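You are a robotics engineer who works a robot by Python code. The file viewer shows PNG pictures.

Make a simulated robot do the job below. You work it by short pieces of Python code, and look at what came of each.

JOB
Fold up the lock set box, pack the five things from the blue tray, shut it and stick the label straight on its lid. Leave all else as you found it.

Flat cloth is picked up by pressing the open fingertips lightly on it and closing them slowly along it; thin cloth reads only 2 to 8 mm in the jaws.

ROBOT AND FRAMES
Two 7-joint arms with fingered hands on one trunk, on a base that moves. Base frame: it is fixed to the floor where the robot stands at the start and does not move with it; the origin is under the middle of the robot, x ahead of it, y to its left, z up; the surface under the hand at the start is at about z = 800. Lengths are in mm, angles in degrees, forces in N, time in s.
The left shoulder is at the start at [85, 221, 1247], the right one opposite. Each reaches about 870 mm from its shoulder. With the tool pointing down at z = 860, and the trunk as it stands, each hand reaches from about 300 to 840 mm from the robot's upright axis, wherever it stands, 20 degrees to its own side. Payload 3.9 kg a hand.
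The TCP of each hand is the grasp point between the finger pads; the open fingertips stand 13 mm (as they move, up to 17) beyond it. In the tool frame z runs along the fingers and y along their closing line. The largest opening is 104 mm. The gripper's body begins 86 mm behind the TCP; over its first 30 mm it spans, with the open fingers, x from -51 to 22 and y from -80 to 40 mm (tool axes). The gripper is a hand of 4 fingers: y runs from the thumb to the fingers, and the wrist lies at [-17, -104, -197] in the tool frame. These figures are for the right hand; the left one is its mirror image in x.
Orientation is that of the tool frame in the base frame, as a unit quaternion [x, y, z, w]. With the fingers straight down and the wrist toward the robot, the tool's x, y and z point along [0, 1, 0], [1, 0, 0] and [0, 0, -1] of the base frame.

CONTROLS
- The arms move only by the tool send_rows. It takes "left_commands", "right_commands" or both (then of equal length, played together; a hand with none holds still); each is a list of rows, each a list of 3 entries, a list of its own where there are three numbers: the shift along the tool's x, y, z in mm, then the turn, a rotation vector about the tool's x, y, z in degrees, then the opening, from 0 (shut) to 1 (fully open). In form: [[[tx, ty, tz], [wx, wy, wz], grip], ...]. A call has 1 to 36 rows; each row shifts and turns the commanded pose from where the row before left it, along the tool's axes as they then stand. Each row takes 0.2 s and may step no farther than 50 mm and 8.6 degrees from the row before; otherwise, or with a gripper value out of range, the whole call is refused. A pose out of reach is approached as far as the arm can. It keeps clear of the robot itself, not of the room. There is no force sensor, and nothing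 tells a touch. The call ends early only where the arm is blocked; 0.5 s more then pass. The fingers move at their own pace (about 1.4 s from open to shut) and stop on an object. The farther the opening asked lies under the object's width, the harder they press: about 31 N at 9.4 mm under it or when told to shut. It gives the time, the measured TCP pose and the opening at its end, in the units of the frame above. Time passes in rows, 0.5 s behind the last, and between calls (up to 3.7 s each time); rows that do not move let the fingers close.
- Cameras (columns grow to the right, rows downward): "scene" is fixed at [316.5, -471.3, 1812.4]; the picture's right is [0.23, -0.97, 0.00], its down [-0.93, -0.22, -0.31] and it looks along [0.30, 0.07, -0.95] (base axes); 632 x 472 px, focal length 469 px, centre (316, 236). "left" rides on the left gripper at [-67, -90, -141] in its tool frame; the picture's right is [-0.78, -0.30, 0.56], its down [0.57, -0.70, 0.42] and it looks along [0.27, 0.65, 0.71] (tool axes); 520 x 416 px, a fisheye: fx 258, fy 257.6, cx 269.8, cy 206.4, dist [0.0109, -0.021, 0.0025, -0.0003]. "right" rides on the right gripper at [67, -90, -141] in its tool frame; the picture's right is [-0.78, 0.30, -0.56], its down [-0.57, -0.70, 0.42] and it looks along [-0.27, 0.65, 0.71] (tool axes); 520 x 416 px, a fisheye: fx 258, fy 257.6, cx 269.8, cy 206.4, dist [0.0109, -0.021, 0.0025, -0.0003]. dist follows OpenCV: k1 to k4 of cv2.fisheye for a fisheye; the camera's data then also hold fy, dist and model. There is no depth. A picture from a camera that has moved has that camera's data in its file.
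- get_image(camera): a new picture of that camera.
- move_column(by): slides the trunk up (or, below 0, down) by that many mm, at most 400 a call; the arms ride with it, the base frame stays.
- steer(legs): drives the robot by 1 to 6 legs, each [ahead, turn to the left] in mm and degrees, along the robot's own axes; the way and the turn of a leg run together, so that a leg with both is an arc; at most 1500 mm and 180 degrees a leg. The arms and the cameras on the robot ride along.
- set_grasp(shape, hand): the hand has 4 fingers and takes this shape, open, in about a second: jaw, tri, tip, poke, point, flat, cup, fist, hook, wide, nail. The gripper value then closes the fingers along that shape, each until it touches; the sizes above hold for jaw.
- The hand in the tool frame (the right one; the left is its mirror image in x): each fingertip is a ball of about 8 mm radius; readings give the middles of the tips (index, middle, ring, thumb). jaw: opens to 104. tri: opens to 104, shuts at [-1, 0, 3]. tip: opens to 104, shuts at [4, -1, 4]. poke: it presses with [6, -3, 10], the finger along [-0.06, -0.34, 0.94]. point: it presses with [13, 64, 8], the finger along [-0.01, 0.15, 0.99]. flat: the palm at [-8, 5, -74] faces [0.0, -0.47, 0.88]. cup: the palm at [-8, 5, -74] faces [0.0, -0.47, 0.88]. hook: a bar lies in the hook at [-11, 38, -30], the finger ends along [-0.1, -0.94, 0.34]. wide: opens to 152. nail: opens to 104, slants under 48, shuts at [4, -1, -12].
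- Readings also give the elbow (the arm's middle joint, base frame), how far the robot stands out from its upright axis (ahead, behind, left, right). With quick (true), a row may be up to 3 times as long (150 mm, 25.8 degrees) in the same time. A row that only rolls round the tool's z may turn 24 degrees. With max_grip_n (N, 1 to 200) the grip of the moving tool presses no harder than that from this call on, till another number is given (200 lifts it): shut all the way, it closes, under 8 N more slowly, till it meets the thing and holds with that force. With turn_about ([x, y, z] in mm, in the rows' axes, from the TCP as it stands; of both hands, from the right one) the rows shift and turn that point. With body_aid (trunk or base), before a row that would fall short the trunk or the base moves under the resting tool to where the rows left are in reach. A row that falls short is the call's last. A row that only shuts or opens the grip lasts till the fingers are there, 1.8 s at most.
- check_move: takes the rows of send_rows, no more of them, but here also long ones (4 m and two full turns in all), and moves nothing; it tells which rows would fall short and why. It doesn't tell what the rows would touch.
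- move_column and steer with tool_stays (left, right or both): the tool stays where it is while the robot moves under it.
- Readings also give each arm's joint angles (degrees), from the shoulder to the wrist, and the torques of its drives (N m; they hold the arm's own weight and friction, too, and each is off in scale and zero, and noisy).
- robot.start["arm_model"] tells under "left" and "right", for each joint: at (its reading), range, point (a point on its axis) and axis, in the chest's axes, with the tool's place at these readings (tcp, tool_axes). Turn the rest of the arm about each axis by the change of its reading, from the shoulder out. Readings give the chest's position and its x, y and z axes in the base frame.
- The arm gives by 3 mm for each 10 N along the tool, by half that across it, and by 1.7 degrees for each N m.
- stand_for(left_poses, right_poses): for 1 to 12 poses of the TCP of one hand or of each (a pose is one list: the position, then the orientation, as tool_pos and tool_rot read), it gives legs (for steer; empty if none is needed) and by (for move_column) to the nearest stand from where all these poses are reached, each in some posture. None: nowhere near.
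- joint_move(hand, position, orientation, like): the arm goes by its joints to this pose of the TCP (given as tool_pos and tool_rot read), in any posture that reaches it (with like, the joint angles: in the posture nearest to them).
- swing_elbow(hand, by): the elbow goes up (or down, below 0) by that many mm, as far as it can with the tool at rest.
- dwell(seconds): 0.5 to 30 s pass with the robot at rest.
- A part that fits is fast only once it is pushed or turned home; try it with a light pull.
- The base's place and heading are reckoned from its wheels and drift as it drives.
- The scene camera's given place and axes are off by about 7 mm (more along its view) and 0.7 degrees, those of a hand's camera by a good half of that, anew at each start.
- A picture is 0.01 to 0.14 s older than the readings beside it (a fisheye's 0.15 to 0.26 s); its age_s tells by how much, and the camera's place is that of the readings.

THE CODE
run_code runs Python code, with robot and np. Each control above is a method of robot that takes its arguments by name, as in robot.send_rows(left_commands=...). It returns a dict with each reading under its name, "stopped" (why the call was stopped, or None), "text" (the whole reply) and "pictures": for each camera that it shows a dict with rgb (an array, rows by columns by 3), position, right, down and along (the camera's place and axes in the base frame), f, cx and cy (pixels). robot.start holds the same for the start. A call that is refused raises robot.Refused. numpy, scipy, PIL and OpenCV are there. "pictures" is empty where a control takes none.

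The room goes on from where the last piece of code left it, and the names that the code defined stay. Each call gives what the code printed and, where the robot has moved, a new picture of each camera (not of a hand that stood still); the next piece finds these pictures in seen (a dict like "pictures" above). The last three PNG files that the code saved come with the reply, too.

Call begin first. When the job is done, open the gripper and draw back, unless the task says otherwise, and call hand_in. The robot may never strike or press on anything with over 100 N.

Request:
begin()

```text
The code runs in /workdir/runs/start0.
time_s: 0.0
left_tool_pos: [537.8, 49.3, 1022.1]
left_tool_rot: [0.708, 0.707, 0.0, 0.0]
left_finger_gap: 103.6
left_shape: jaw
left_fingertips: [[-12.5, 58.5, 2.6], [10.8, 59.1, 4.1], [35.3, 59.8, -0.5], [-0.4, -59.8, 1.2]]
left_joint angles: [46.5, 42.0, -52.4, 123.5, 29.3, -95.2, 72.3]
left_joint torques: [10.12, 4.25, 8.98, 3.4, -1.31, 0.25, 0.12]
left_elbow: [293.4, 370.0, 1112.6]
right_tool_pos: [395.1, -316.3, 1004.0]
right_tool_rot: [0.707, 0.708, 0.0, -0.001]
right_finger_gap: 103.6
right_shape: jaw
right_fingertips: [[11.7, 58.4, 2.2], [-11.5, 60.1, 4.3], [-35.4, 59.0, 0.3], [-0.6, -60.3, 1.2]]
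right_joint angles: [2.8, 146.7, -43.4, 143.8, -17.0, -10.9, 144.9]
right_joint torques: [5.15, 4.47, 3.05, -3.39, 0.28, -0.68, 0.0]
right_elbow: [85.4, -399.1, 1472.5]
trunk travel left (down, up): [-693.0, 247.0]
robot x, y, heading: [0.1, -0.5, -0.2]
stands out: [615.0, 235.0, 440.0, 476.0]
chest position: [0.7, 0.5, 1240.1]
chest axes: [[1.0, 0.0, -0.0001], [0.0, 1.0, 0.0001], [0.0001, -0.0001, 1.0]]
at 0 s; pictures: scene, right, left
```

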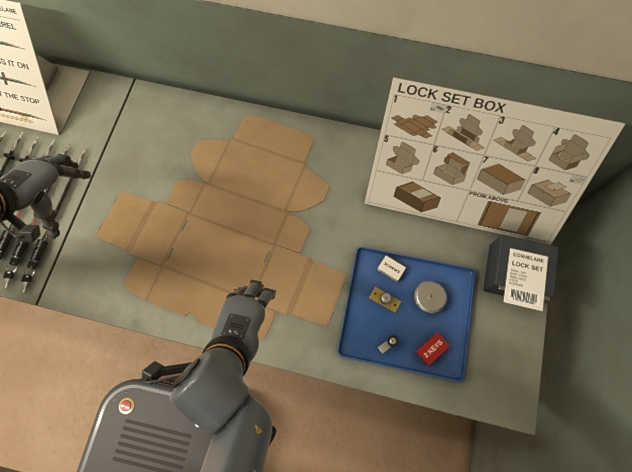

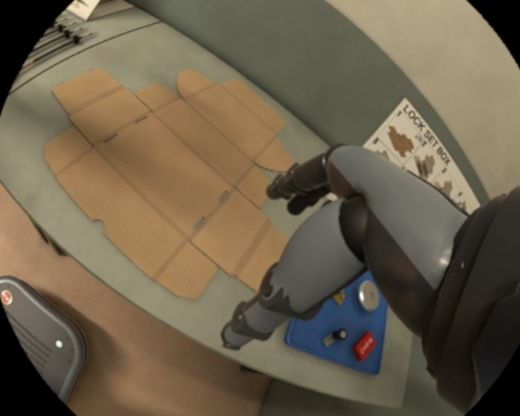

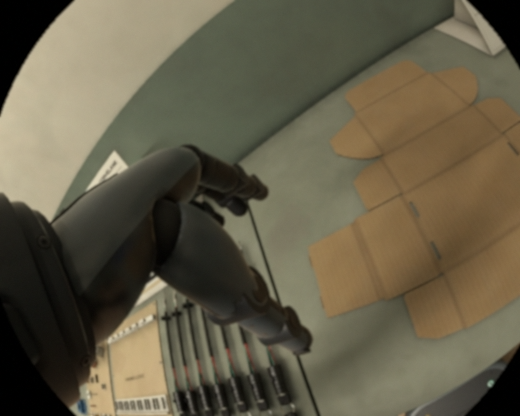

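```python
from PIL import Image
import cv2, json
print(robot.start.keys())
P=robot.start['pictures']
for k,v in P.items():
    print(k,{a:(b if a!='rgb' else b.shape) for a,b in v.items()})
def crop(img,box,s,name):
    im=Image.fromarray(img).crop(box)
    im=im.resize((int(im.width*s),int(im.height*s)),Image.BICUBIC); im.save(name)
crop(P['scene']['rgb'],(355,65,632,255),5,'a.png')
crop(P['scene']['rgb'],(85,100,365,350),4.5,'b.png')
crop(P['scene']['rgb'],(325,225,575,395),5,'c.png')
print(robot.start['arm_model'])
print(robot.start['text'])
```

```text
dict_keys(['stopped', 'text', 'time_s', 'left_tool_pos', 'left_tool_rot', 'left_finger_gap', 'left_shape', 'left_fingertips', 'left_joint angles', 'left_joint torques', 'left_elbow', 'right_tool_pos', 'right_tool_rot', 'right_finger_gap', 'right_shape', 'right_fingertips', 'right_joint angles', 'right_joint torques', 'right_elbow', 'trunk travel left (down, up)', 'robot x, y, heading', 'stands out', 'chest position', 'chest axes', 'pictures', 'arm_model'])
scene {'position': array([ 316.5, -471.3, 1812.4]), 'right': array([ 0.2296, -0.9733,  0.    ]), 'down': array([-0.9257, -0.2184, -0.3088]), 'along': array([ 0.3006,  0.0709, -0.9511]), 'f': 468.9, 'cx': 316.0, 'cy': 236.0, 'age_s': 0.045, 'rgb': (472, 632, 3)}
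right {'position': array([ 303.5, -249. , 1145.3]), 'right': array([ 0.297 , -0.7766,  0.5556]), 'down': array([-0.6994, -0.573 , -0.427 ]), 'along': array([ 0.65  , -0.2617, -0.7134]), 'f': 258.0, 'cx': 269.8, 'cy': 206.4, 'fy': 257.6, 'dist': array([ 0.0109, -0.021 ,  0.0025, -0.0003]), 'model': 'fisheye', 'age_s': 0.22, 'rgb': (416, 520, 3)}
left {'position': array([ 447.9,  -17.4, 1164.7]), 'right': array([-0.2961, -0.7756, -0.5574]), 'down': array([-0.7015,  0.5727, -0.4242]), 'along': array([ 0.6482,  0.2655, -0.7137]), 'f': 258.0, 'cx': 269.8, 'cy': 206.4, 'fy': 257.6, 'dist': array([ 0.0109, -0.021 ,  0.0025, -0.0003]), 'model': 'fisheye', 'age_s': 0.181, 'rgb': (416, 520, 3)}
{'left': {'at': [46.47, 41.98, -52.37, 123.48, 29.27, -95.16, 72.27], 'range': [[-66.0, 170.0], [-23.0, 147.0], [-147.0, 147.0], [2.0, 144.0], [-164.0, 164.0], [-115.0, 115.0], [-172.0, 172.0]], 'point': [[69.8, 153.6, 0.1], [84.7, 221.2, 6.2], [141.8, 272.0, -34.9], [294.8, 368.2, -130.9], [342.5, 266.9, -115.1], [433.0, 65.9, -20.8], [466.1, 65.9, -64.7]], 'axis': [[0.0, -0.9554, -0.2955], [0.6886, -0.2142, 0.6928], [-0.6583, -0.5853, 0.4733], [-0.3597, -0.3078, -0.8809], [-0.1884, 0.9485, -0.2545], [-0.7606, -0.3049, -0.5732], [-0.6018, -0.0001, 0.7986]], 'slides': [False, False, False, False, False, False, False], 'tcp': [537.5, 49.1, -217.3], 'tool_axes': [[-0.0003, 1.0, -0.0001], [1.0, 0.0003, 0.0], [0.0, -0.0001, -1.0]]}, 'right': {'at': [2.78, 146.68, -43.44, 143.81, -17.03, -10.86, 144.86], 'range': [[-66.0, 170.0], [-23.0, 147.0], [-147.0, 147.0], [2.0, 144.0], [-164.0, 164.0], [-115.0, 115.0], [-172.0, 172.0]], 'point': [[69.8, -153.5, 0.1], [70.8, -223.0, 0.1], [68.1, -270.6, 72.5], [84.2, -398.7, 231.3], [152.8, -409.8, 142.1], [289.6, -333.9, -39.6], [322.8, -333.8, -83.5]], 'axis':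 [[0.0, -0.9553, 0.2956], [-0.9988, -0.0143, -0.0465], [-0.031, -0.5495, 0.8349], [0.6595, 0.6164, 0.4302], [0.4685, 0.1105, -0.8765], [0.4584, 0.8177, 0.3481], [0.6024, 0.0021, -0.7982]], 'slides': [False, False, False, False, False, False, False], 'tcp': [394.2, -316.6, -236.0], 'tool_axes': [[-0.0012, 1.0, 0.0017], [1.0, 0.0012, 0.0007], [0.0007, 0.0017, -1.0]]}}
time_s: 0.0
left_tool_pos: [537.8, 49.3, 1022.1]
left_tool_rot: [0.708, 0.707, 0.0, 0.0]
left_finger_gap: 103.6
left_shape: jaw
left_fingertips: [[-12.5, 58.5, 2.6], [10.8, 59.1, 4.1], [35.3, 59.8, -0.5], [-0.4, -59.8, 1.2]]
left_joint angles: [46.5, 42.0, -52.4, 123.5, 29.3, -95.2, 72.3]
left_joint torques: [10.12, 4.25, 8.98, 3.4, -1.31, 0.25, 0.12]
left_elbow: [293.4, 370.0, 1112.6]
right_tool_pos: [395.1, -316.3, 1004.0]
right_tool_rot: [0.707, 0.708, 0.0, -0.001]
right_finger_gap: 103.6
right_shape: jaw
right_fingertips: [[11.7, 58.4, 2.2], [-11.5, 60.1, 4.3], [-35.4, 59.0, 0.3], [-0.6, -60.3, 1.2]]
right_joint angles: [2.8, 146.7, -43.4, 143.8, -17.0, -10.9, 144.9]
right_joint torques: [5.15, 4.47, 3.05, -3.39, 0.28, -0.68, 0.0]
right_elbow: [85.4, -399.1, 1472.5]
trunk travel left (down, up): [-693.0, 247.0]
robot x, y, heading: [0.1, -0.5, -0.2]
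stands out: [615.0, 235.0, 440.0, 476.0]
chest position: [0.7, 0.5, 1240.1]
chest axes: [[1.0, 0.0, -0.0001], [0.0, 1.0, 0.0001], [0.0001, -0.0001, 1.0]]
at 0 s; pictures: a.png, b.png, c.png
```

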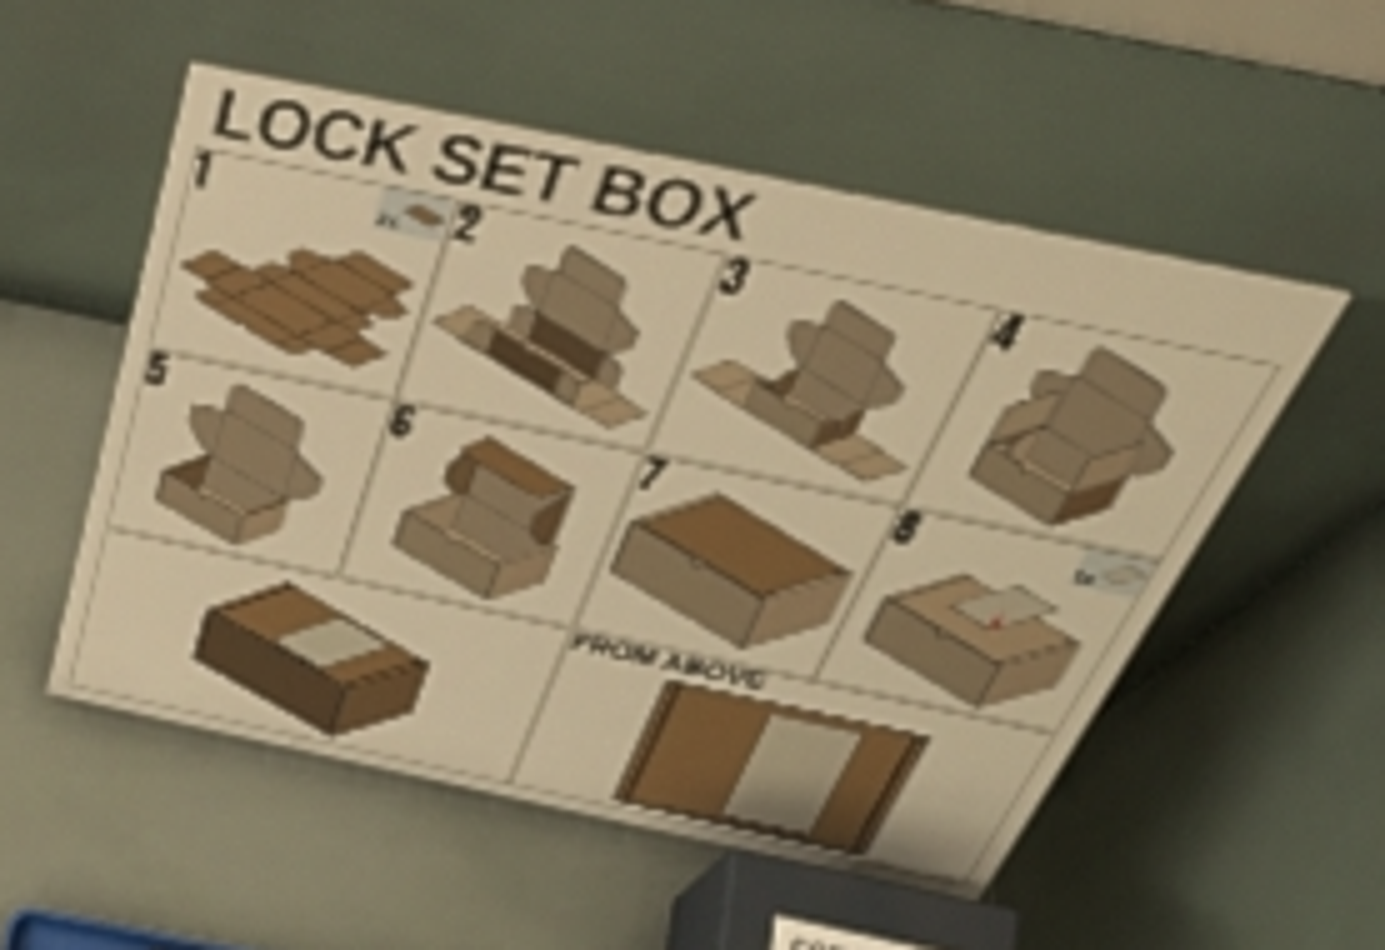

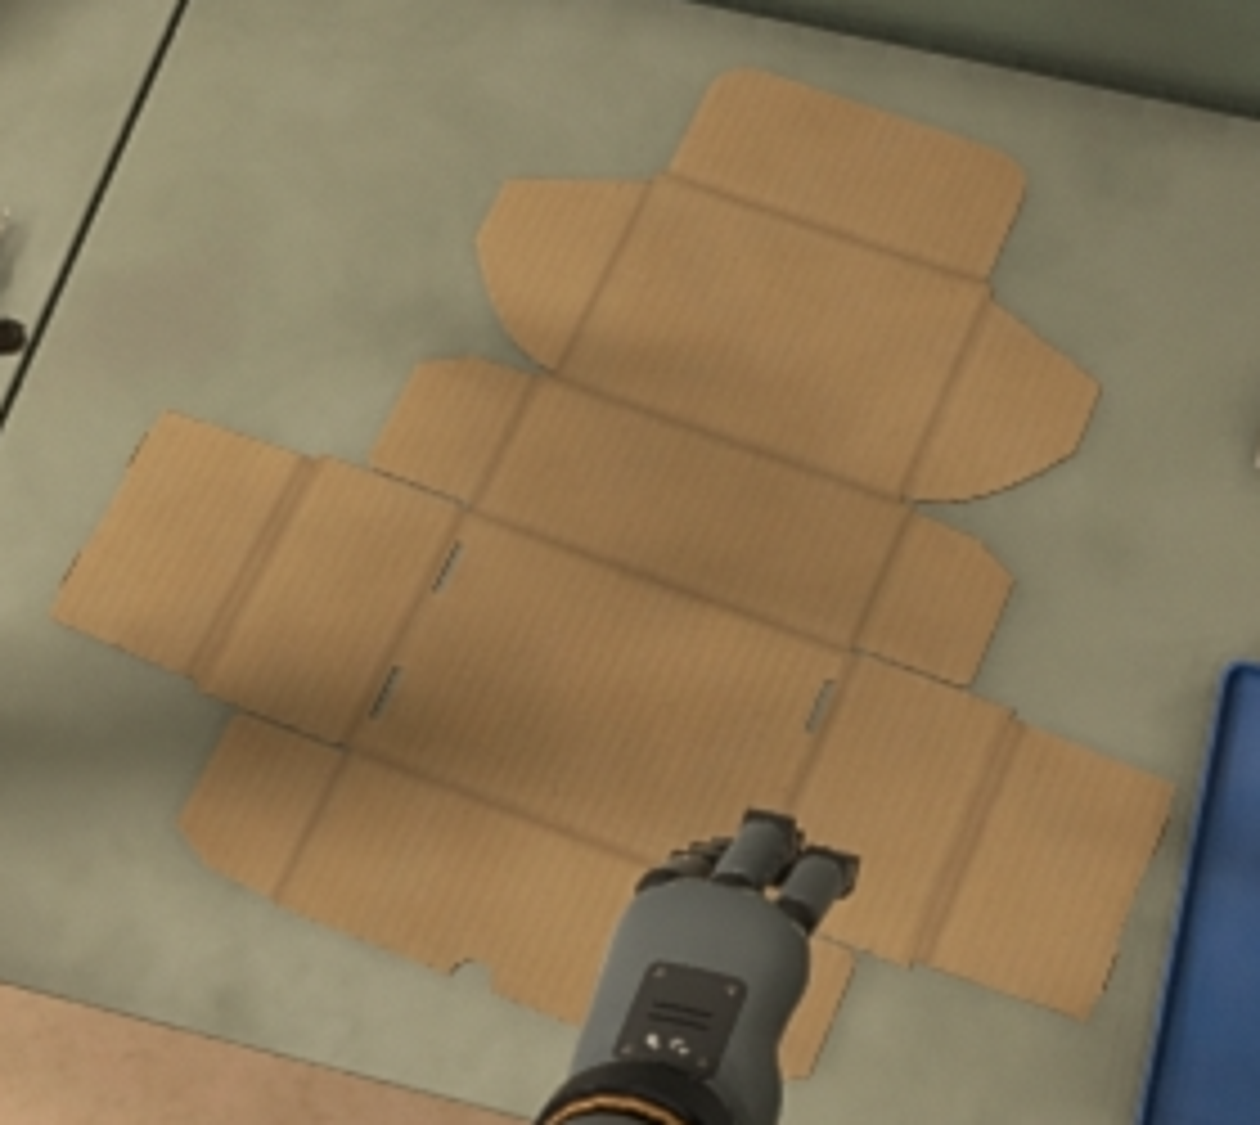

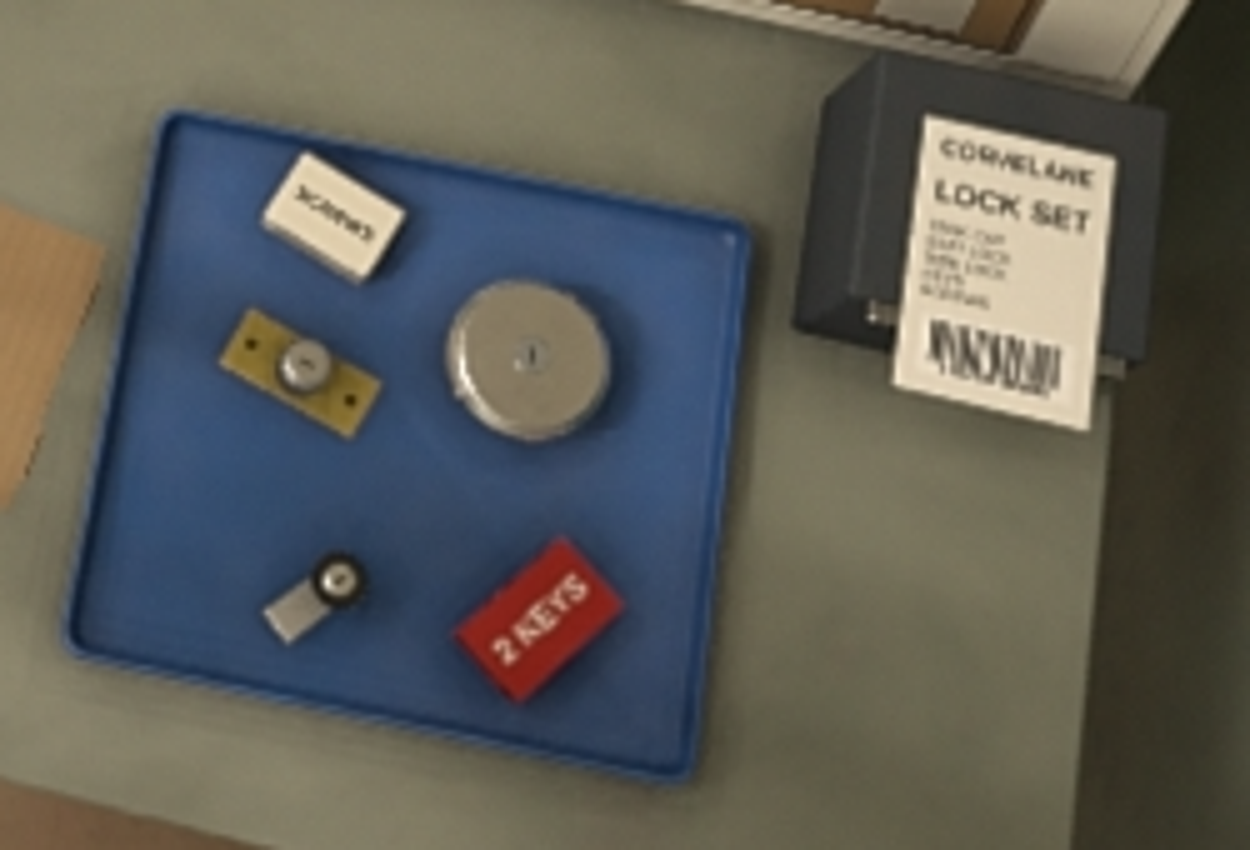

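```python
import time
from scipy.spatial.transform import Rotation as Rot
from PIL import ImageDraw
np.set_printoptions(precision=2,suppress=True,linewidth=150)
def proj(cam,X):
    X=np.asarray(X,float); d=X-np.array(cam['position'])
    x=d@np.array(cam['right']); y=d@np.array(cam['down']); z=d@np.array(cam['along'])
    if cam.get('model')=='fisheye':
        r=np.hypot(x,y)+1e-9; th=np.arctan2(r,z); k=cam['dist']
        td=th*(1+k[0]*th**2+k[1]*th**4+k[2]*th**6+k[3]*th**8)
        return np.stack([cam['cx']+cam['f']*td*x/r, cam['cy']+cam['fy']*td*y/r],-1)
    return np.stack([cam['cx']+cam['f']*x/z, cam['cy']+cam['f']*y/z],-1)
def ray(cam,uv):
    u,v=uv
    if cam.get('model')=='fisheye':
        a=(u-cam['cx'])/cam['f']; b=(v-cam['cy'])/cam['fy']; td=np.hypot(a,b)+1e-12; th=td;k=cam['dist']
        for i in range(20):
            th=td/(1+k[0]*th**2+k[1]*th**4+k[2]*th**6+k[3]*th**8)
        d=np.array([np.sin(th)*a/td,np.sin(th)*b/td,np.cos(th)])
    else:
        d=np.array([(u-cam['cx'])/cam['f'],(v-cam['cy'])/cam['f'],1])
    d=d[0]*np.array(cam['right'])+d[1]*np.array(cam['down'])+d[2]*np.array(cam['along'])
    return d/np.linalg.norm(d)
def back(cam,uv,z=800):
    d=ray(cam,uv); p=np.array(cam['position']); return p+d*(z-p[2])/d[2]
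def tri(obs):
    A=np.zeros((3,3));b=np.zeros(3)
    for cam,uv in obs:
        d=ray(cam,uv);M=np.eye(3)-np.outer(d,d);A+=M;b+=M@np.array(cam['position'])
    X=np.linalg.solve(A,b)
    return X,[float(np.linalg.norm(proj(c,X)-np.array(uv))) for c,uv in obs]
def ortho(cam,x0,x1,y0,y1,z=800,s=2,name=None,grid=50):
    # up = +x, left=+y
    H=int((x1-x0)*s);W=int((y1-y0)*s)
    xs=x1-(np.arange(H)+.5)/s; ys=y1-(np.arange(W)+.5)/s
    X=np.stack([np.repeat(xs[:,None],W,1),np.repeat(ys[None],H,0),np.full((H,W),z)],-1)
    uv=proj(cam,X).astype(np.float32)
    im=cv2.remap(cam['rgb'],uv[...,0],uv[...,1],cv2.INTER_CUBIC)
    im=Image.fromarray(im)
    if grid:
        d=ImageDraw.Draw(im)
        for x in range(int(np.ceil(x0/grid))*grid,int(x1)+1,grid):
            d.text((2,(x1-x)*s-5),str(x),fill=(255,255,0))
            for y in range(int(np.ceil(y0/grid))*grid,int(y1)+1,grid):
                u=(y1-y)*s;v=(x1-x)*s
                d.line([u-4,v,u+4,v],fill=(0,255,255));d.line([u,v-4,u,v+4],fill=(0,255,255))
        for y in range(int(np.ceil(y0/grid))*grid,int(y1)+1,grid):
            d.text(((y1-y)*s-10,2),str(y),fill=(255,255,0))
    if name: im.save(name)
    return im
ortho(P['scene'],280,900,-600,100,s=1.8,name='a.png')
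ortho(P['right'],280,900,-600,100,s=1.8,name='b.png')
ortho(P['left'],280,900,-600,100,s=1.8,name='c.png')
```

```text
at 0 s; pictures: a.png, b.png, c.png
```

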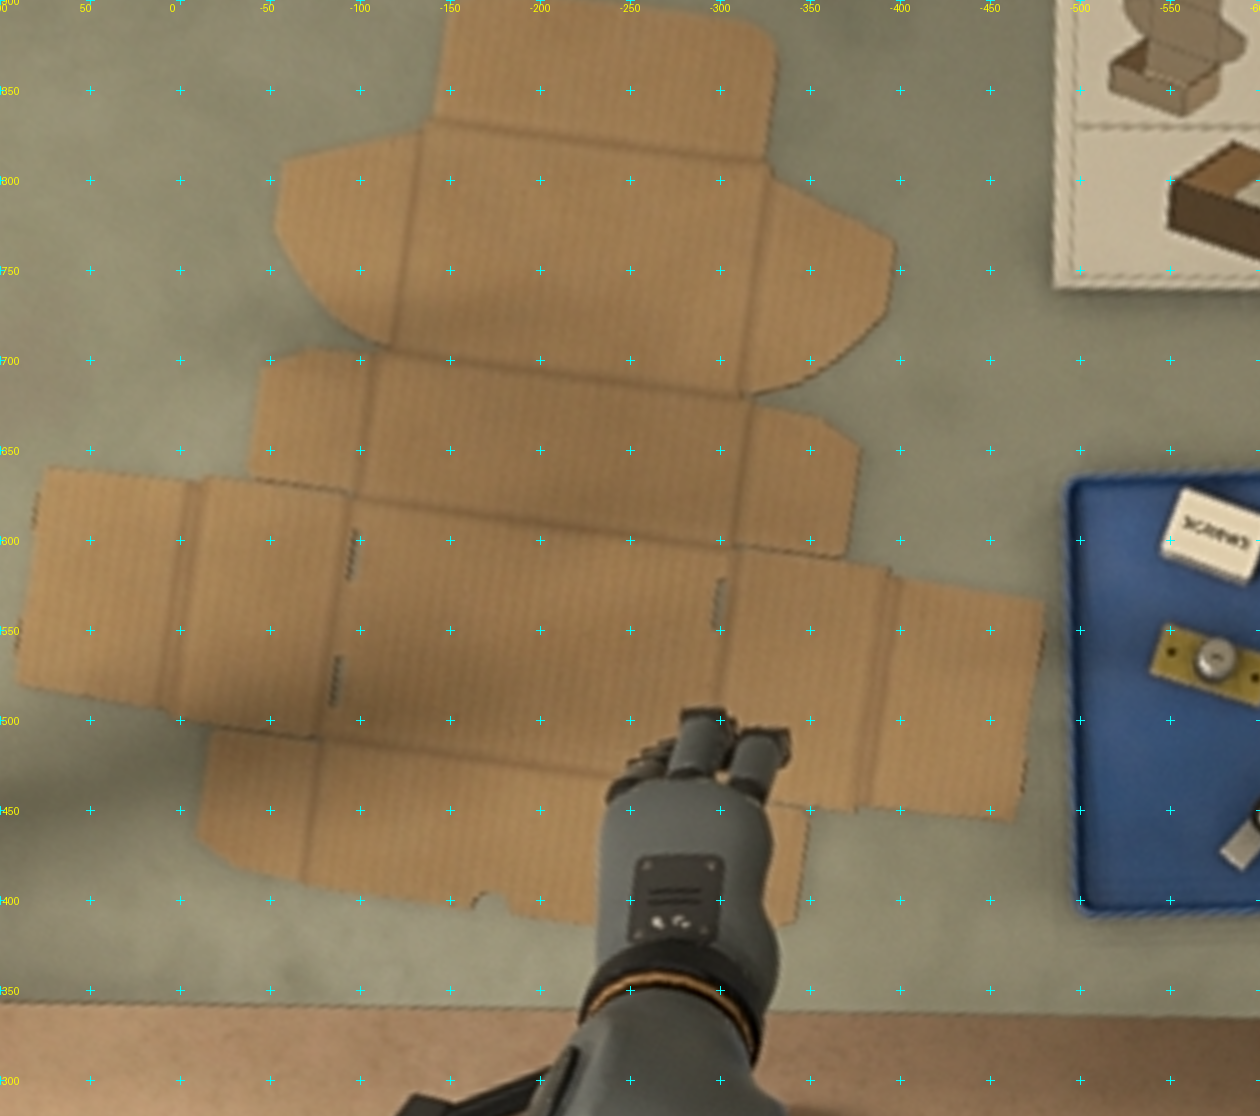

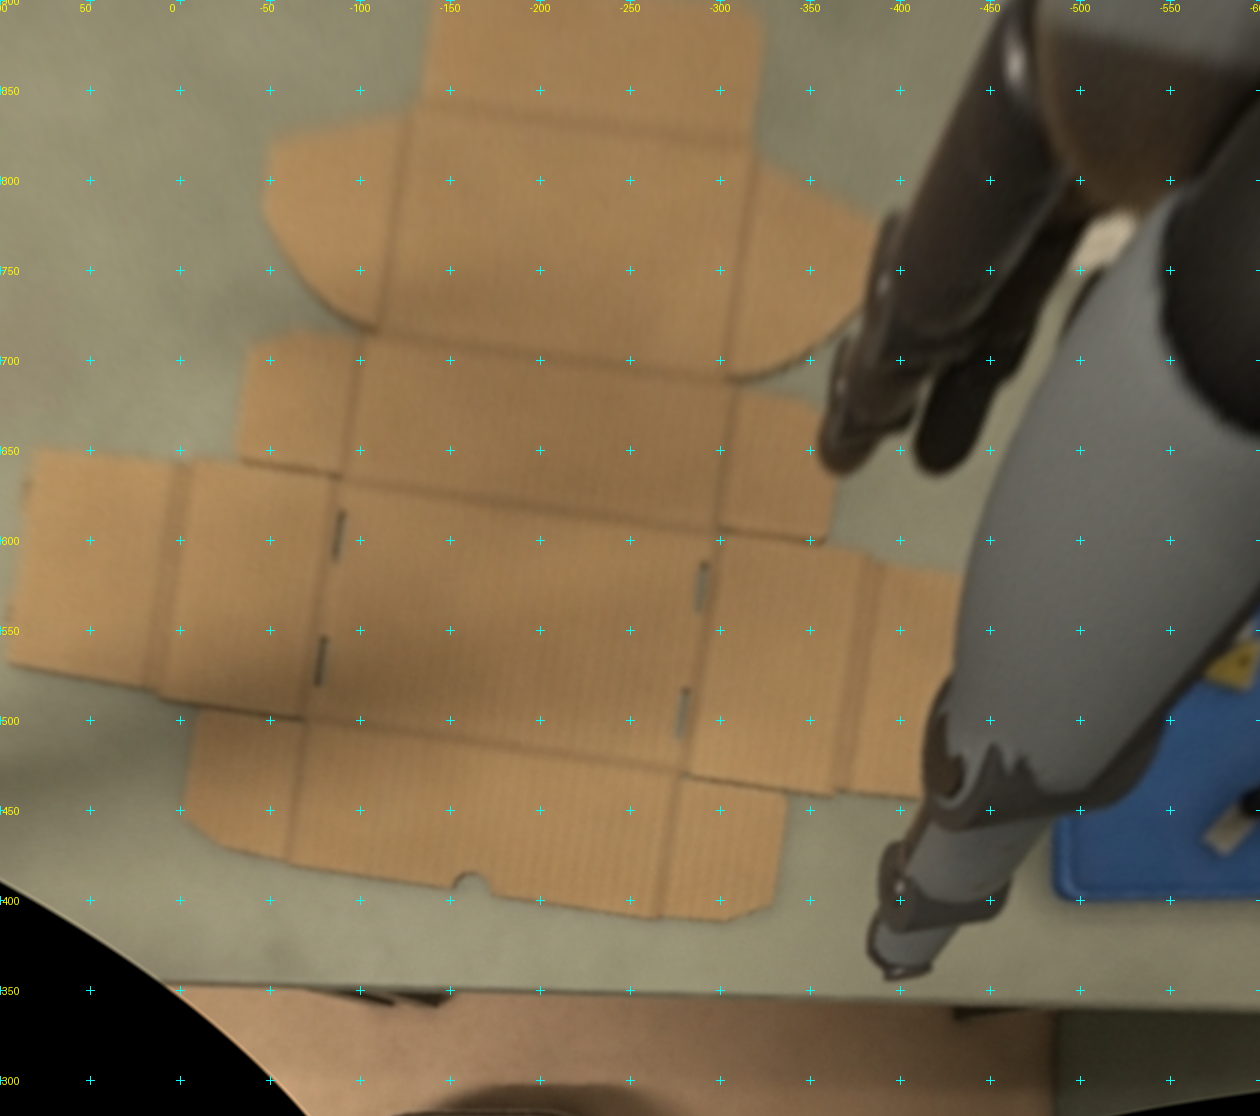

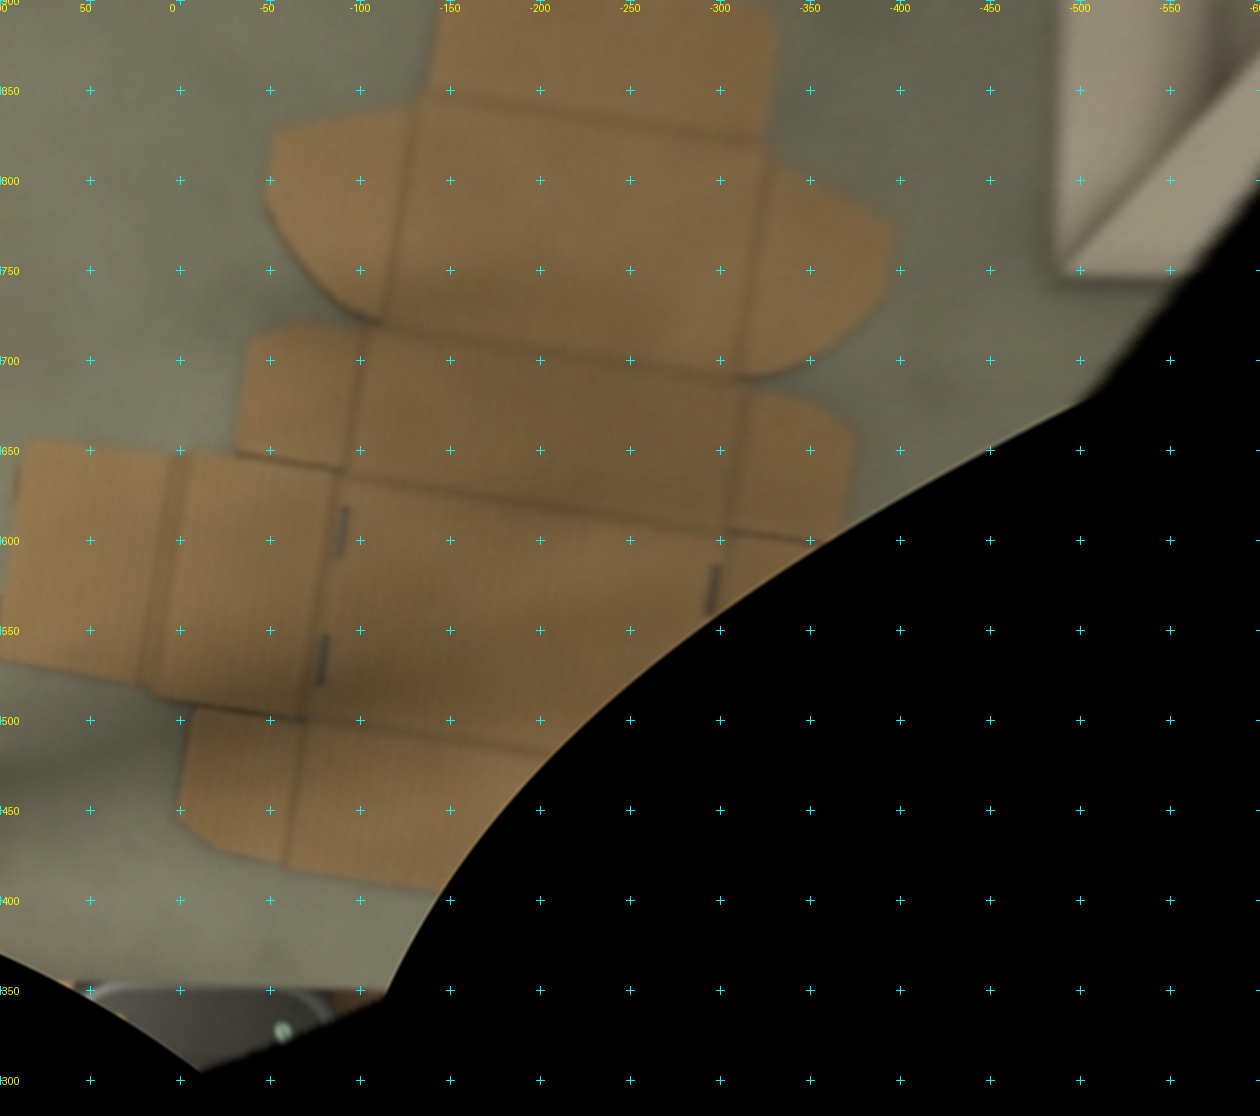

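```python
S={'last':robot.start}
CMD={}
GR={'left':1.0,'right':1.0}
def meas(h,r=None):
    r=r or S['last']
    return np.array(r[h+'_tool_pos'],float),Rot.from_quat(r[h+'_tool_rot'])
for h in ('left','right'): CMD[h]=meas(h)
def Rax(z,y):
    z=np.array(z,float);z/=np.linalg.norm(z);y=np.array(y,float);y=y-z*(y@z);y/=np.linalg.norm(y)
    return Rot.from_matrix(np.stack([np.cross(y,z),y,z],1))
def RZ(a): return Rot.from_euler('z',a,degrees=True)
def RY(a): return Rot.from_euler('y',a,degrees=True)
def RX(a): return Rot.from_euler('x',a,degrees=True)
DOWN=Rax([0,0,-1],[1,0,0])
def interp(a,b,n):
    rv=(a[1].inv()*b[1]).as_rotvec()
    return [(a[0]+(b[0]-a[0])*i/n,a[1]*Rot.from_rotvec(rv*i/n)) for i in range(1,n+1)]
def nsteps(a,b,step,ang):
    return max(1,int(np.ceil(np.linalg.norm(b[0]-a[0])/step-1e-9)),int(np.ceil(np.degrees((a[1].inv()*b[1]).magnitude())/ang-1e-9)))
def torows(start,poses,grips):
    rows=[];p,R=start
    for (q,Q),g in zip(poses,grips):
        rows.append([R.inv().apply(q-p).tolist(),np.degrees((R.inv()*Q).as_rotvec()).tolist(),float(g)]);p,R=q,Q
    return rows
def chk(h,p,R):
    a=CMD[h];b=(np.array(p,float),R);n=min(36,nsteps(a,b,45,8))
    ps=interp(a,b,n)
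    r=robot.check_move(**{h+'_commands':torows(a,ps,[GR[h]]*n)})
    return r['text']
print(chk('right',[450,-400,1050],RZ(-10)*RY(-20)*DOWN))
print(chk('right',[450,-400,1050],RZ(-90)*DOWN))
import inspect
print([m for m in dir(robot) if not m.startswith('_')])
ortho(P['scene'],-400,600,-900,600,z=0,s=0.7,name='a.png',grid=100)
```

```text
every row is in reach
right fingertips at the last pose, as now bent (base frame): [[507.0, -398.0, 1068.0], [504.0, -421.0, 1067.0], [498.0, -445.0, 1071.0], [394.0, -391.0, 1029.0]]
right hand would fall short: row 1, 2, 3, 4, 5, 6, 7, 8, 9, 10, 11, 12 (row 1: joint 2, 4 at its end (1 is at the shoulder); short by 8.0 mm and 7.0 degrees; another posture of the arm reaches the last pose; with body_aid the robot looks for a place from which the rows are in reach)
right fingertips at the last pose, as now bent (base frame): [[461.0, -459.0, 1047.0], [438.0, -460.0, 1046.0], [414.0, -459.0, 1050.0], [449.0, -340.0, 1049.0]]
['Refused', 'start']
at 0 s; pictures: scene, a.png
```

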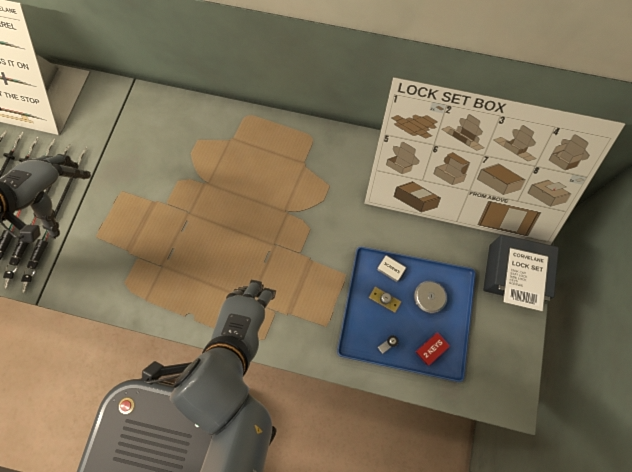

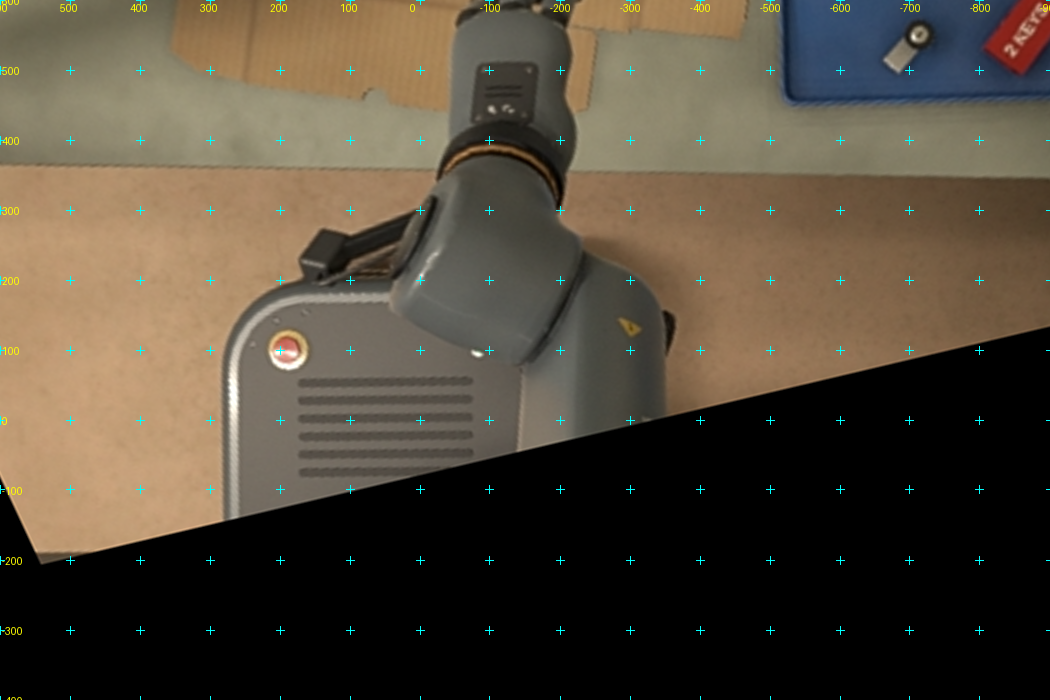

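```python
AM=robot.start['arm_model']
def fk(h,q,full=False):
    m=AM[h];R=np.eye(3);t=np.zeros(3);pts=[];axs=[]
    for i in range(7):
        a=np.array(m['axis'][i]);a=a/np.linalg.norm(a);p=np.array(m['point'][i])
        pts.append(R@p+t);axs.append(R@a)
        Ri=Rot.from_rotvec(a*np.radians(q[i]-m['at'][i])).as_matrix()
        t=t+R@(p-Ri@p);R=R@Ri
    P_=R@np.array(m['tcp'])+t;RR=R@np.array(m['tool_axes']).T
    return (P_,RR,np.array(pts),np.array(axs)) if full else (P_,RR)
def chest(r=None):
    r=r or S['last']; return np.array(r['chest position']),np.array(r['chest axes']).T
def status(r=None):
    r=r or S['last']
    for h in ('left','right'):
        p,R=meas(h,r);e=p-CMD[h][0]
        print(h,'p',p,'err',e,'aerr',np.degrees((R*CMD[h][1].inv()).as_rotvec()),'gap',r[h+'_finger_gap'],'q',np.round(r[h+'_joint angles']).astype(int).tolist())
    print('t',r['time_s'],'stopped',r['stopped'])
def upd(r):
    S['last']=r
    for k,v in r.get('pictures',{}).items(): S[k]=v
    return r
def play(L=None,R=None,gl=None,gr=None,verbose=True,**kw):
    # L,R lists of absolute poses (one per row)
    n=max(len(L or []),len(R or []));tr={}
    for h,T,g in (('left',L,gl),('right',R,gr)):
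        if T:
            T=list(T)+[T[-1]]*(n-len(T))
            if g is None: g=[GR[h]]*n
            elif np.isscalar(g): g=[g]*n
            else: g=list(g)+[g[-1]]*(n-len(g))
            tr[h]=(T,g)
    for i in range(0,n,36):
        a={h+'_commands':torows(CMD[h],T[i:i+36],g[i:i+36]) for h,(T,g) in tr.items()}
        r=upd(robot.send_rows(**a,**kw))
        for h,(T,g) in tr.items():
            CMD[h]=T[i:i+36][-1];GR[h]=g[i:i+36][-1]
        if r['stopped']:
            print('STOPPED',r['stopped']);status()
            for h in tr: CMD[h]=meas(h)
            raise RuntimeError('stopped')
    if verbose: status()
    return r
def path(h,wps,step=30,ang=7,start=None):
    a=start or CMD[h];out=[]
    for w in wps:
        if isinstance(w,tuple) and isinstance(w[1],Rot): b=(np.array(w[0],float),w[1])
        else: b=(np.array(w,float),a[1])
        out+=interp(a,b,nsteps(a,b,step,ang));a=b
    return out
def go(h,*wps,step=30,ang=7,g=None,**kw):
    T=path(h,wps,step,ang)
    return play(L=T,gl=g,**kw) if h=='left' else play(R=T,gr=g,**kw)
def snap(c):
    r=robot.get_image(camera=c);upd(r);return r['pictures'][c]
LOG=[]
r=go('right',([500,-650,1060],RZ(-25)*RY(-15)*DOWN))
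print(r['text'])
```

```text
left p [ 537.8   49.7 1022. ] err [ 0.   0.4 -0.1] aerr [0. 0. 0.] gap 103.6 q [46, 42, -52, 123, 29, -95, 72]
right p [ 499.1 -650.  1063.5] err [-0.9  0.   3.5] aerr [-0.    0.02  0.04] gap 103.8 q [23, 123, -66, 94, -11, 2, 136]
t 3.0 stopped None
time_s: 3.0
left_tool_pos: [537.8, 49.7, 1022.0]
left_tool_rot: [0.708, 0.707, 0.0, 0.0]
left_finger_gap: 103.6
left_shape: jaw
left_fingertips: [[-12.5, 58.5, 2.6], [10.8, 59.1, 4.1], [35.3, 59.8, -0.5], [-0.4, -59.8, 1.2]]
left_joint angles: [46.5, 42.0, -52.4, 123.4, 29.3, -95.1, 72.3]
left_joint torques: [10.31, 3.83, 9.06, 3.28, -1.31, 0.27, 0.13]
left_elbow: [293.4, 370.0, 1112.6]
right_tool_pos: [499.1, -650.0, 1063.5]
right_tool_rot: [0.836, 0.533, 0.07, 0.11]
right_finger_gap: 103.8
right_shape: jaw
right_fingertips: [[11.7, 58.4, 2.2], [-11.5, 60.1, 4.3], [-35.2, 59.9, -0.1], [-0.6, -60.3, 1.2]]
right_joint angles: [22.7, 123.1, -66.1, 94.4, -10.8, 2.4, 136.4]
right_joint torques: [6.71, 10.39, 7.33, -5.59, 0.59, -0.87, 0.04]
right_elbow: [67.9, -481.5, 1378.7]
right joints allow a turn about the tool's z of: [0.0, 0.0]
trunk travel left (down, up): [-693.0, 247.0]
robot x, y, heading: [0.1, -0.5, -0.2]
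stands out: [615.0, 235.0, 440.0, 718.0]
chest position: [0.5, 1.0, 1240.1]
chest axes: [[1.0, 0.0, 0.0], [0.0, 1.0, -0.0003], [0.0, 0.0003, 1.0]]
at 3 s; pictures: scene, right
```

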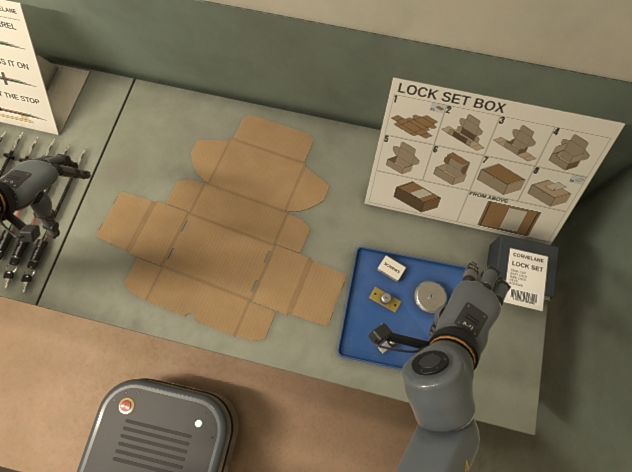

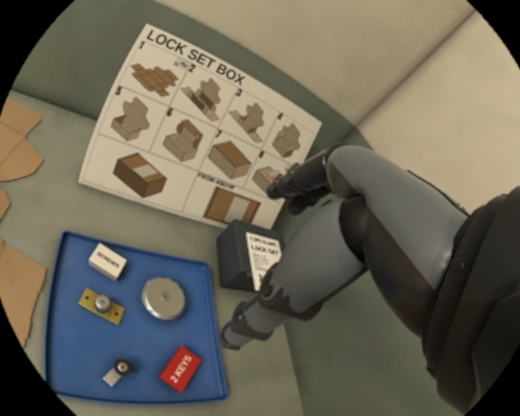

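```python
LOG.append(dict(S['right'],hand='right',tool=meas('right')))
SC0=snap('scene')
r=go('right',([650,-720,1040],RZ(-25)*RY(-15)*DOWN))
c=snap('right');LOG.append(dict(c,hand='right',tool=meas('right')))
def undist(cam,name,look=None,f=700,size=(1100,800),up=(0,0,1)):
    pos=np.array(cam['position'])
    a=np.array(cam['along']) if look is None else np.array(look,float)-pos
    a=a/np.linalg.norm(a);rt=np.cross(a,up);rt/=np.linalg.norm(rt);dn=np.cross(a,rt)
    u,v=np.meshgrid(np.arange(size[0])-size[0]/2,np.arange(size[1])-size[1]/2)
    X=pos+100*(a+u[...,None]/f*rt+v[...,None]/f*dn)
    uv=proj(cam,X).astype(np.float32)
    im=cv2.remap(cam['rgb'],uv[...,0],uv[...,1],cv2.INTER_CUBIC)
    if name: Image.fromarray(im).save(name)
    return dict(position=pos,right=rt,down=dn,along=a,f=f,cx=size[0]/2,cy=size[1]/2,rgb=im)
_=undist(c,'a.png',[790,-680,910],f=800,size=(1300,1000))
```

```text
Traceback (most recent call last):
  File "code5", line 2, in <module>
    LOG.append(dict(S['right'],hand='right',tool=meas('right')))
                    ~^^^^^^^^^
KeyError: 'right'
at 3 s; pictures: none, as the robot has not moved
```

```python
def snap(c):
    r=robot.get_image(camera=c)
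    if 'left_tool_pos' in r: S['last']=r
    d=dict(r['pictures'][c]);d['name']=c
    if c!='scene': d['tool']=meas(c)
    S[c]=d;LOG.append(d);return d
c0=snap('right');SC0=snap('scene')
r=go('right',([650,-720,1040],RZ(-25)*RY(-15)*DOWN))
c=snap('right')
def undist(cam,name,look=None,f=700,size=(1100,800),up=(0,0,1)):
    pos=np.array(cam['position'])
    a=np.array(cam['along']) if look is None else np.array(look,float)-pos
    a=a/np.linalg.norm(a);rt=np.cross(a,up);rt/=np.linalg.norm(rt);dn=np.cross(a,rt)
    u,v=np.meshgrid(np.arange(size[0])-size[0]/2,np.arange(size[1])-size[1]/2)
    X=pos+100*(a+u[...,None]/f*rt+v[...,None]/f*dn)
    uv=proj(cam,X).astype(np.float32)
    im=cv2.remap(cam['rgb'],uv[...,0],uv[...,1],cv2.INTER_CUBIC)
    if name: Image.fromarray(im).save(name)
    return dict(position=pos,right=rt,down=dn,along=a,f=f,cx=size[0]/2,cy=size[1]/2,rgb=im)
_=undist(c,'a.png',[790,-680,910],f=800,size=(1300,1000))
```

```text
STOPPED stopped in row 6 (right hand): the arm was blocked; the commanded pose is now the measured one
left p [ 538.2   49.4 1021.8] err [ 0.4  0.1 -0.3] aerr [0. 0. 0.] gap 103.6 q [49, 43, -52, 124, 32, -96, 73]
right p [ 612.5 -701.2 1045.2] err [-37.5  18.8   5.2] aerr [-1.24 -1.16 -0.85] gap 103.9 q [-68, 146, -1, 65, 85, 13, 78]
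t 5.9 stopped stopped in row 6 (right hand): the arm was blocked; the commanded pose is now the measured one
Traceback (most recent call last):
  File "code6", line 9, in <module>
    r=go('right',([650,-720,1040],RZ(-25)*RY(-15)*DOWN))
  File "code4", line 54, in go
    return play(L=T,gl=g,**kw) if h=='left' else play(R=T,gr=g,**kw)
                                                 ~~~~^^^^^^^^^^^^^^^
  File "code4", line 42, in play
    raise RuntimeError('stopped')
RuntimeError: stopped
at 6 s; pictures: scene, right
```

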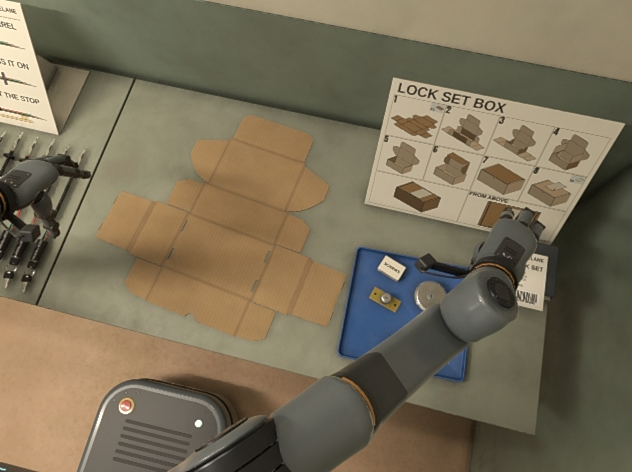

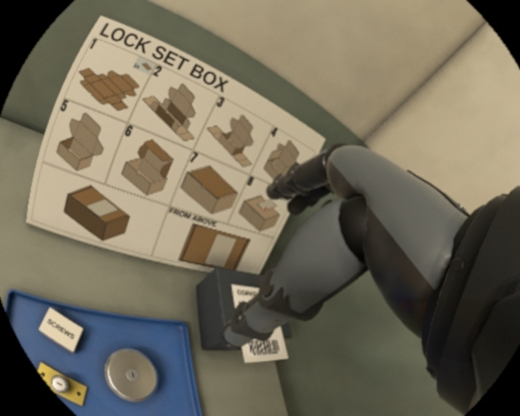

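```python
print(S['last']['text'])
c=snap('right')
def undist(cam,name,look=None,f=700,size=(1100,800),up=(0,0,1)):
    pos=np.array(cam['position'])
    a=np.array(cam['along']) if look is None else np.array(look,float)-pos
    a=a/np.linalg.norm(a);rt=np.cross(a,up);rt/=np.linalg.norm(rt);dn=np.cross(a,rt)
    u,v=np.meshgrid(np.arange(size[0])-size[0]/2,np.arange(size[1])-size[1]/2)
    X=pos+100*(a+u[...,None]/f*rt+v[...,None]/f*dn)
    uv=proj(cam,X).astype(np.float32)
    im=cv2.remap(cam['rgb'],uv[...,0],uv[...,1],cv2.INTER_CUBIC)
    if name: Image.fromarray(im).save(name)
    return dict(position=pos,right=rt,down=dn,along=a,f=f,cx=size[0]/2,cy=size[1]/2,rgb=im)
_=undist(c,'a.png',[790,-660,910],f=1100,size=(1300,1000))
for h in ('left','right'):
    p,R,pts,axs=fk(h,S['last'][h+'_joint angles'],True);c0,A=chest()
    print(h,A@p+c0,meas(h)[0]);print(pts@A.T+c0)
```

```text
time_s: 5.9
left_tool_pos: [538.2, 49.4, 1021.8]
left_tool_rot: [0.708, 0.707, 0.0, 0.0]
left_finger_gap: 103.6
left_shape: jaw
left_fingertips: [[-12.5, 58.5, 2.6], [10.8, 59.1, 4.1], [35.3, 59.8, -0.5], [-0.4, -59.8, 1.2]]
left_joint angles: [49.1, 43.1, -51.8, 124.3, 32.4, -96.4, 73.0]
left_joint torques: [10.46, 4.32, 9.22, 2.8, -1.3, 0.25, 0.12]
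left_elbow: [301.2, 368.8, 1105.8]
right_tool_pos: [612.5, -701.2, 1045.2]
right_tool_rot: [0.838, 0.526, 0.072, 0.125]
right_finger_gap: 103.9
right_shape: jaw
right_fingertips: [[11.7, 58.4, 2.2], [-11.5, 60.1, 4.3], [-35.2, 59.9, -0.1], [-0.6, -60.3, 1.2]]
right_joint angles: [-67.6, 146.4, -1.1, 65.4, 85.2, 13.3, 78.3]
right_joint torques: [12.33, 0.12, -0.35, -10.26, 0.29, 0.18, 0.0]
right_elbow: [232.6, -421.2, 1339.6]
right joints allow a turn about the tool's z of: [0.0, 0.0]
trunk travel left (down, up): [-675.0, 265.0]
robot x, y, heading: [0.1, -0.5, -0.2]
stands out: [683.0, 235.0, 441.0, 769.0]
chest position: [0.5, 0.8, 1222.8]
chest axes: [[1.0, -0.0001, -0.0004], [0.0001, 1.0, -0.0001], [0.0004, 0.0001, 1.0]]
stopped in row 6 (right hand): the arm was blocked; the commanded pose is now the measured one
left [ 538.05   50.12 1023.16] [ 538.2   49.4 1021.8]
[[  70.32  154.39 1222.86]
 [  85.86  221.79 1229.61]
 [ 144.83  273.11 1191.95]
 [ 302.28  370.62 1104.88]
 [ 348.17  268.92 1123.24]
 [ 433.61   66.73 1219.71]
 [ 466.7    66.78 1175.79]]
right [ 613.02 -699.96 1045.42] [ 612.5 -701.2 1045.2]
[[  70.28 -152.71 1222.89]
 [  51.27 -218.45 1235.04]
 [ 101.96 -276.41 1274.85]
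 [ 231.23 -420.43 1341.43]
 [ 305.46 -493.77 1297.86]
 [ 466.11 -645.17 1204.27]
 [ 505.73 -664.93 1171.57]]
at 6 s; pictures: a.png
```

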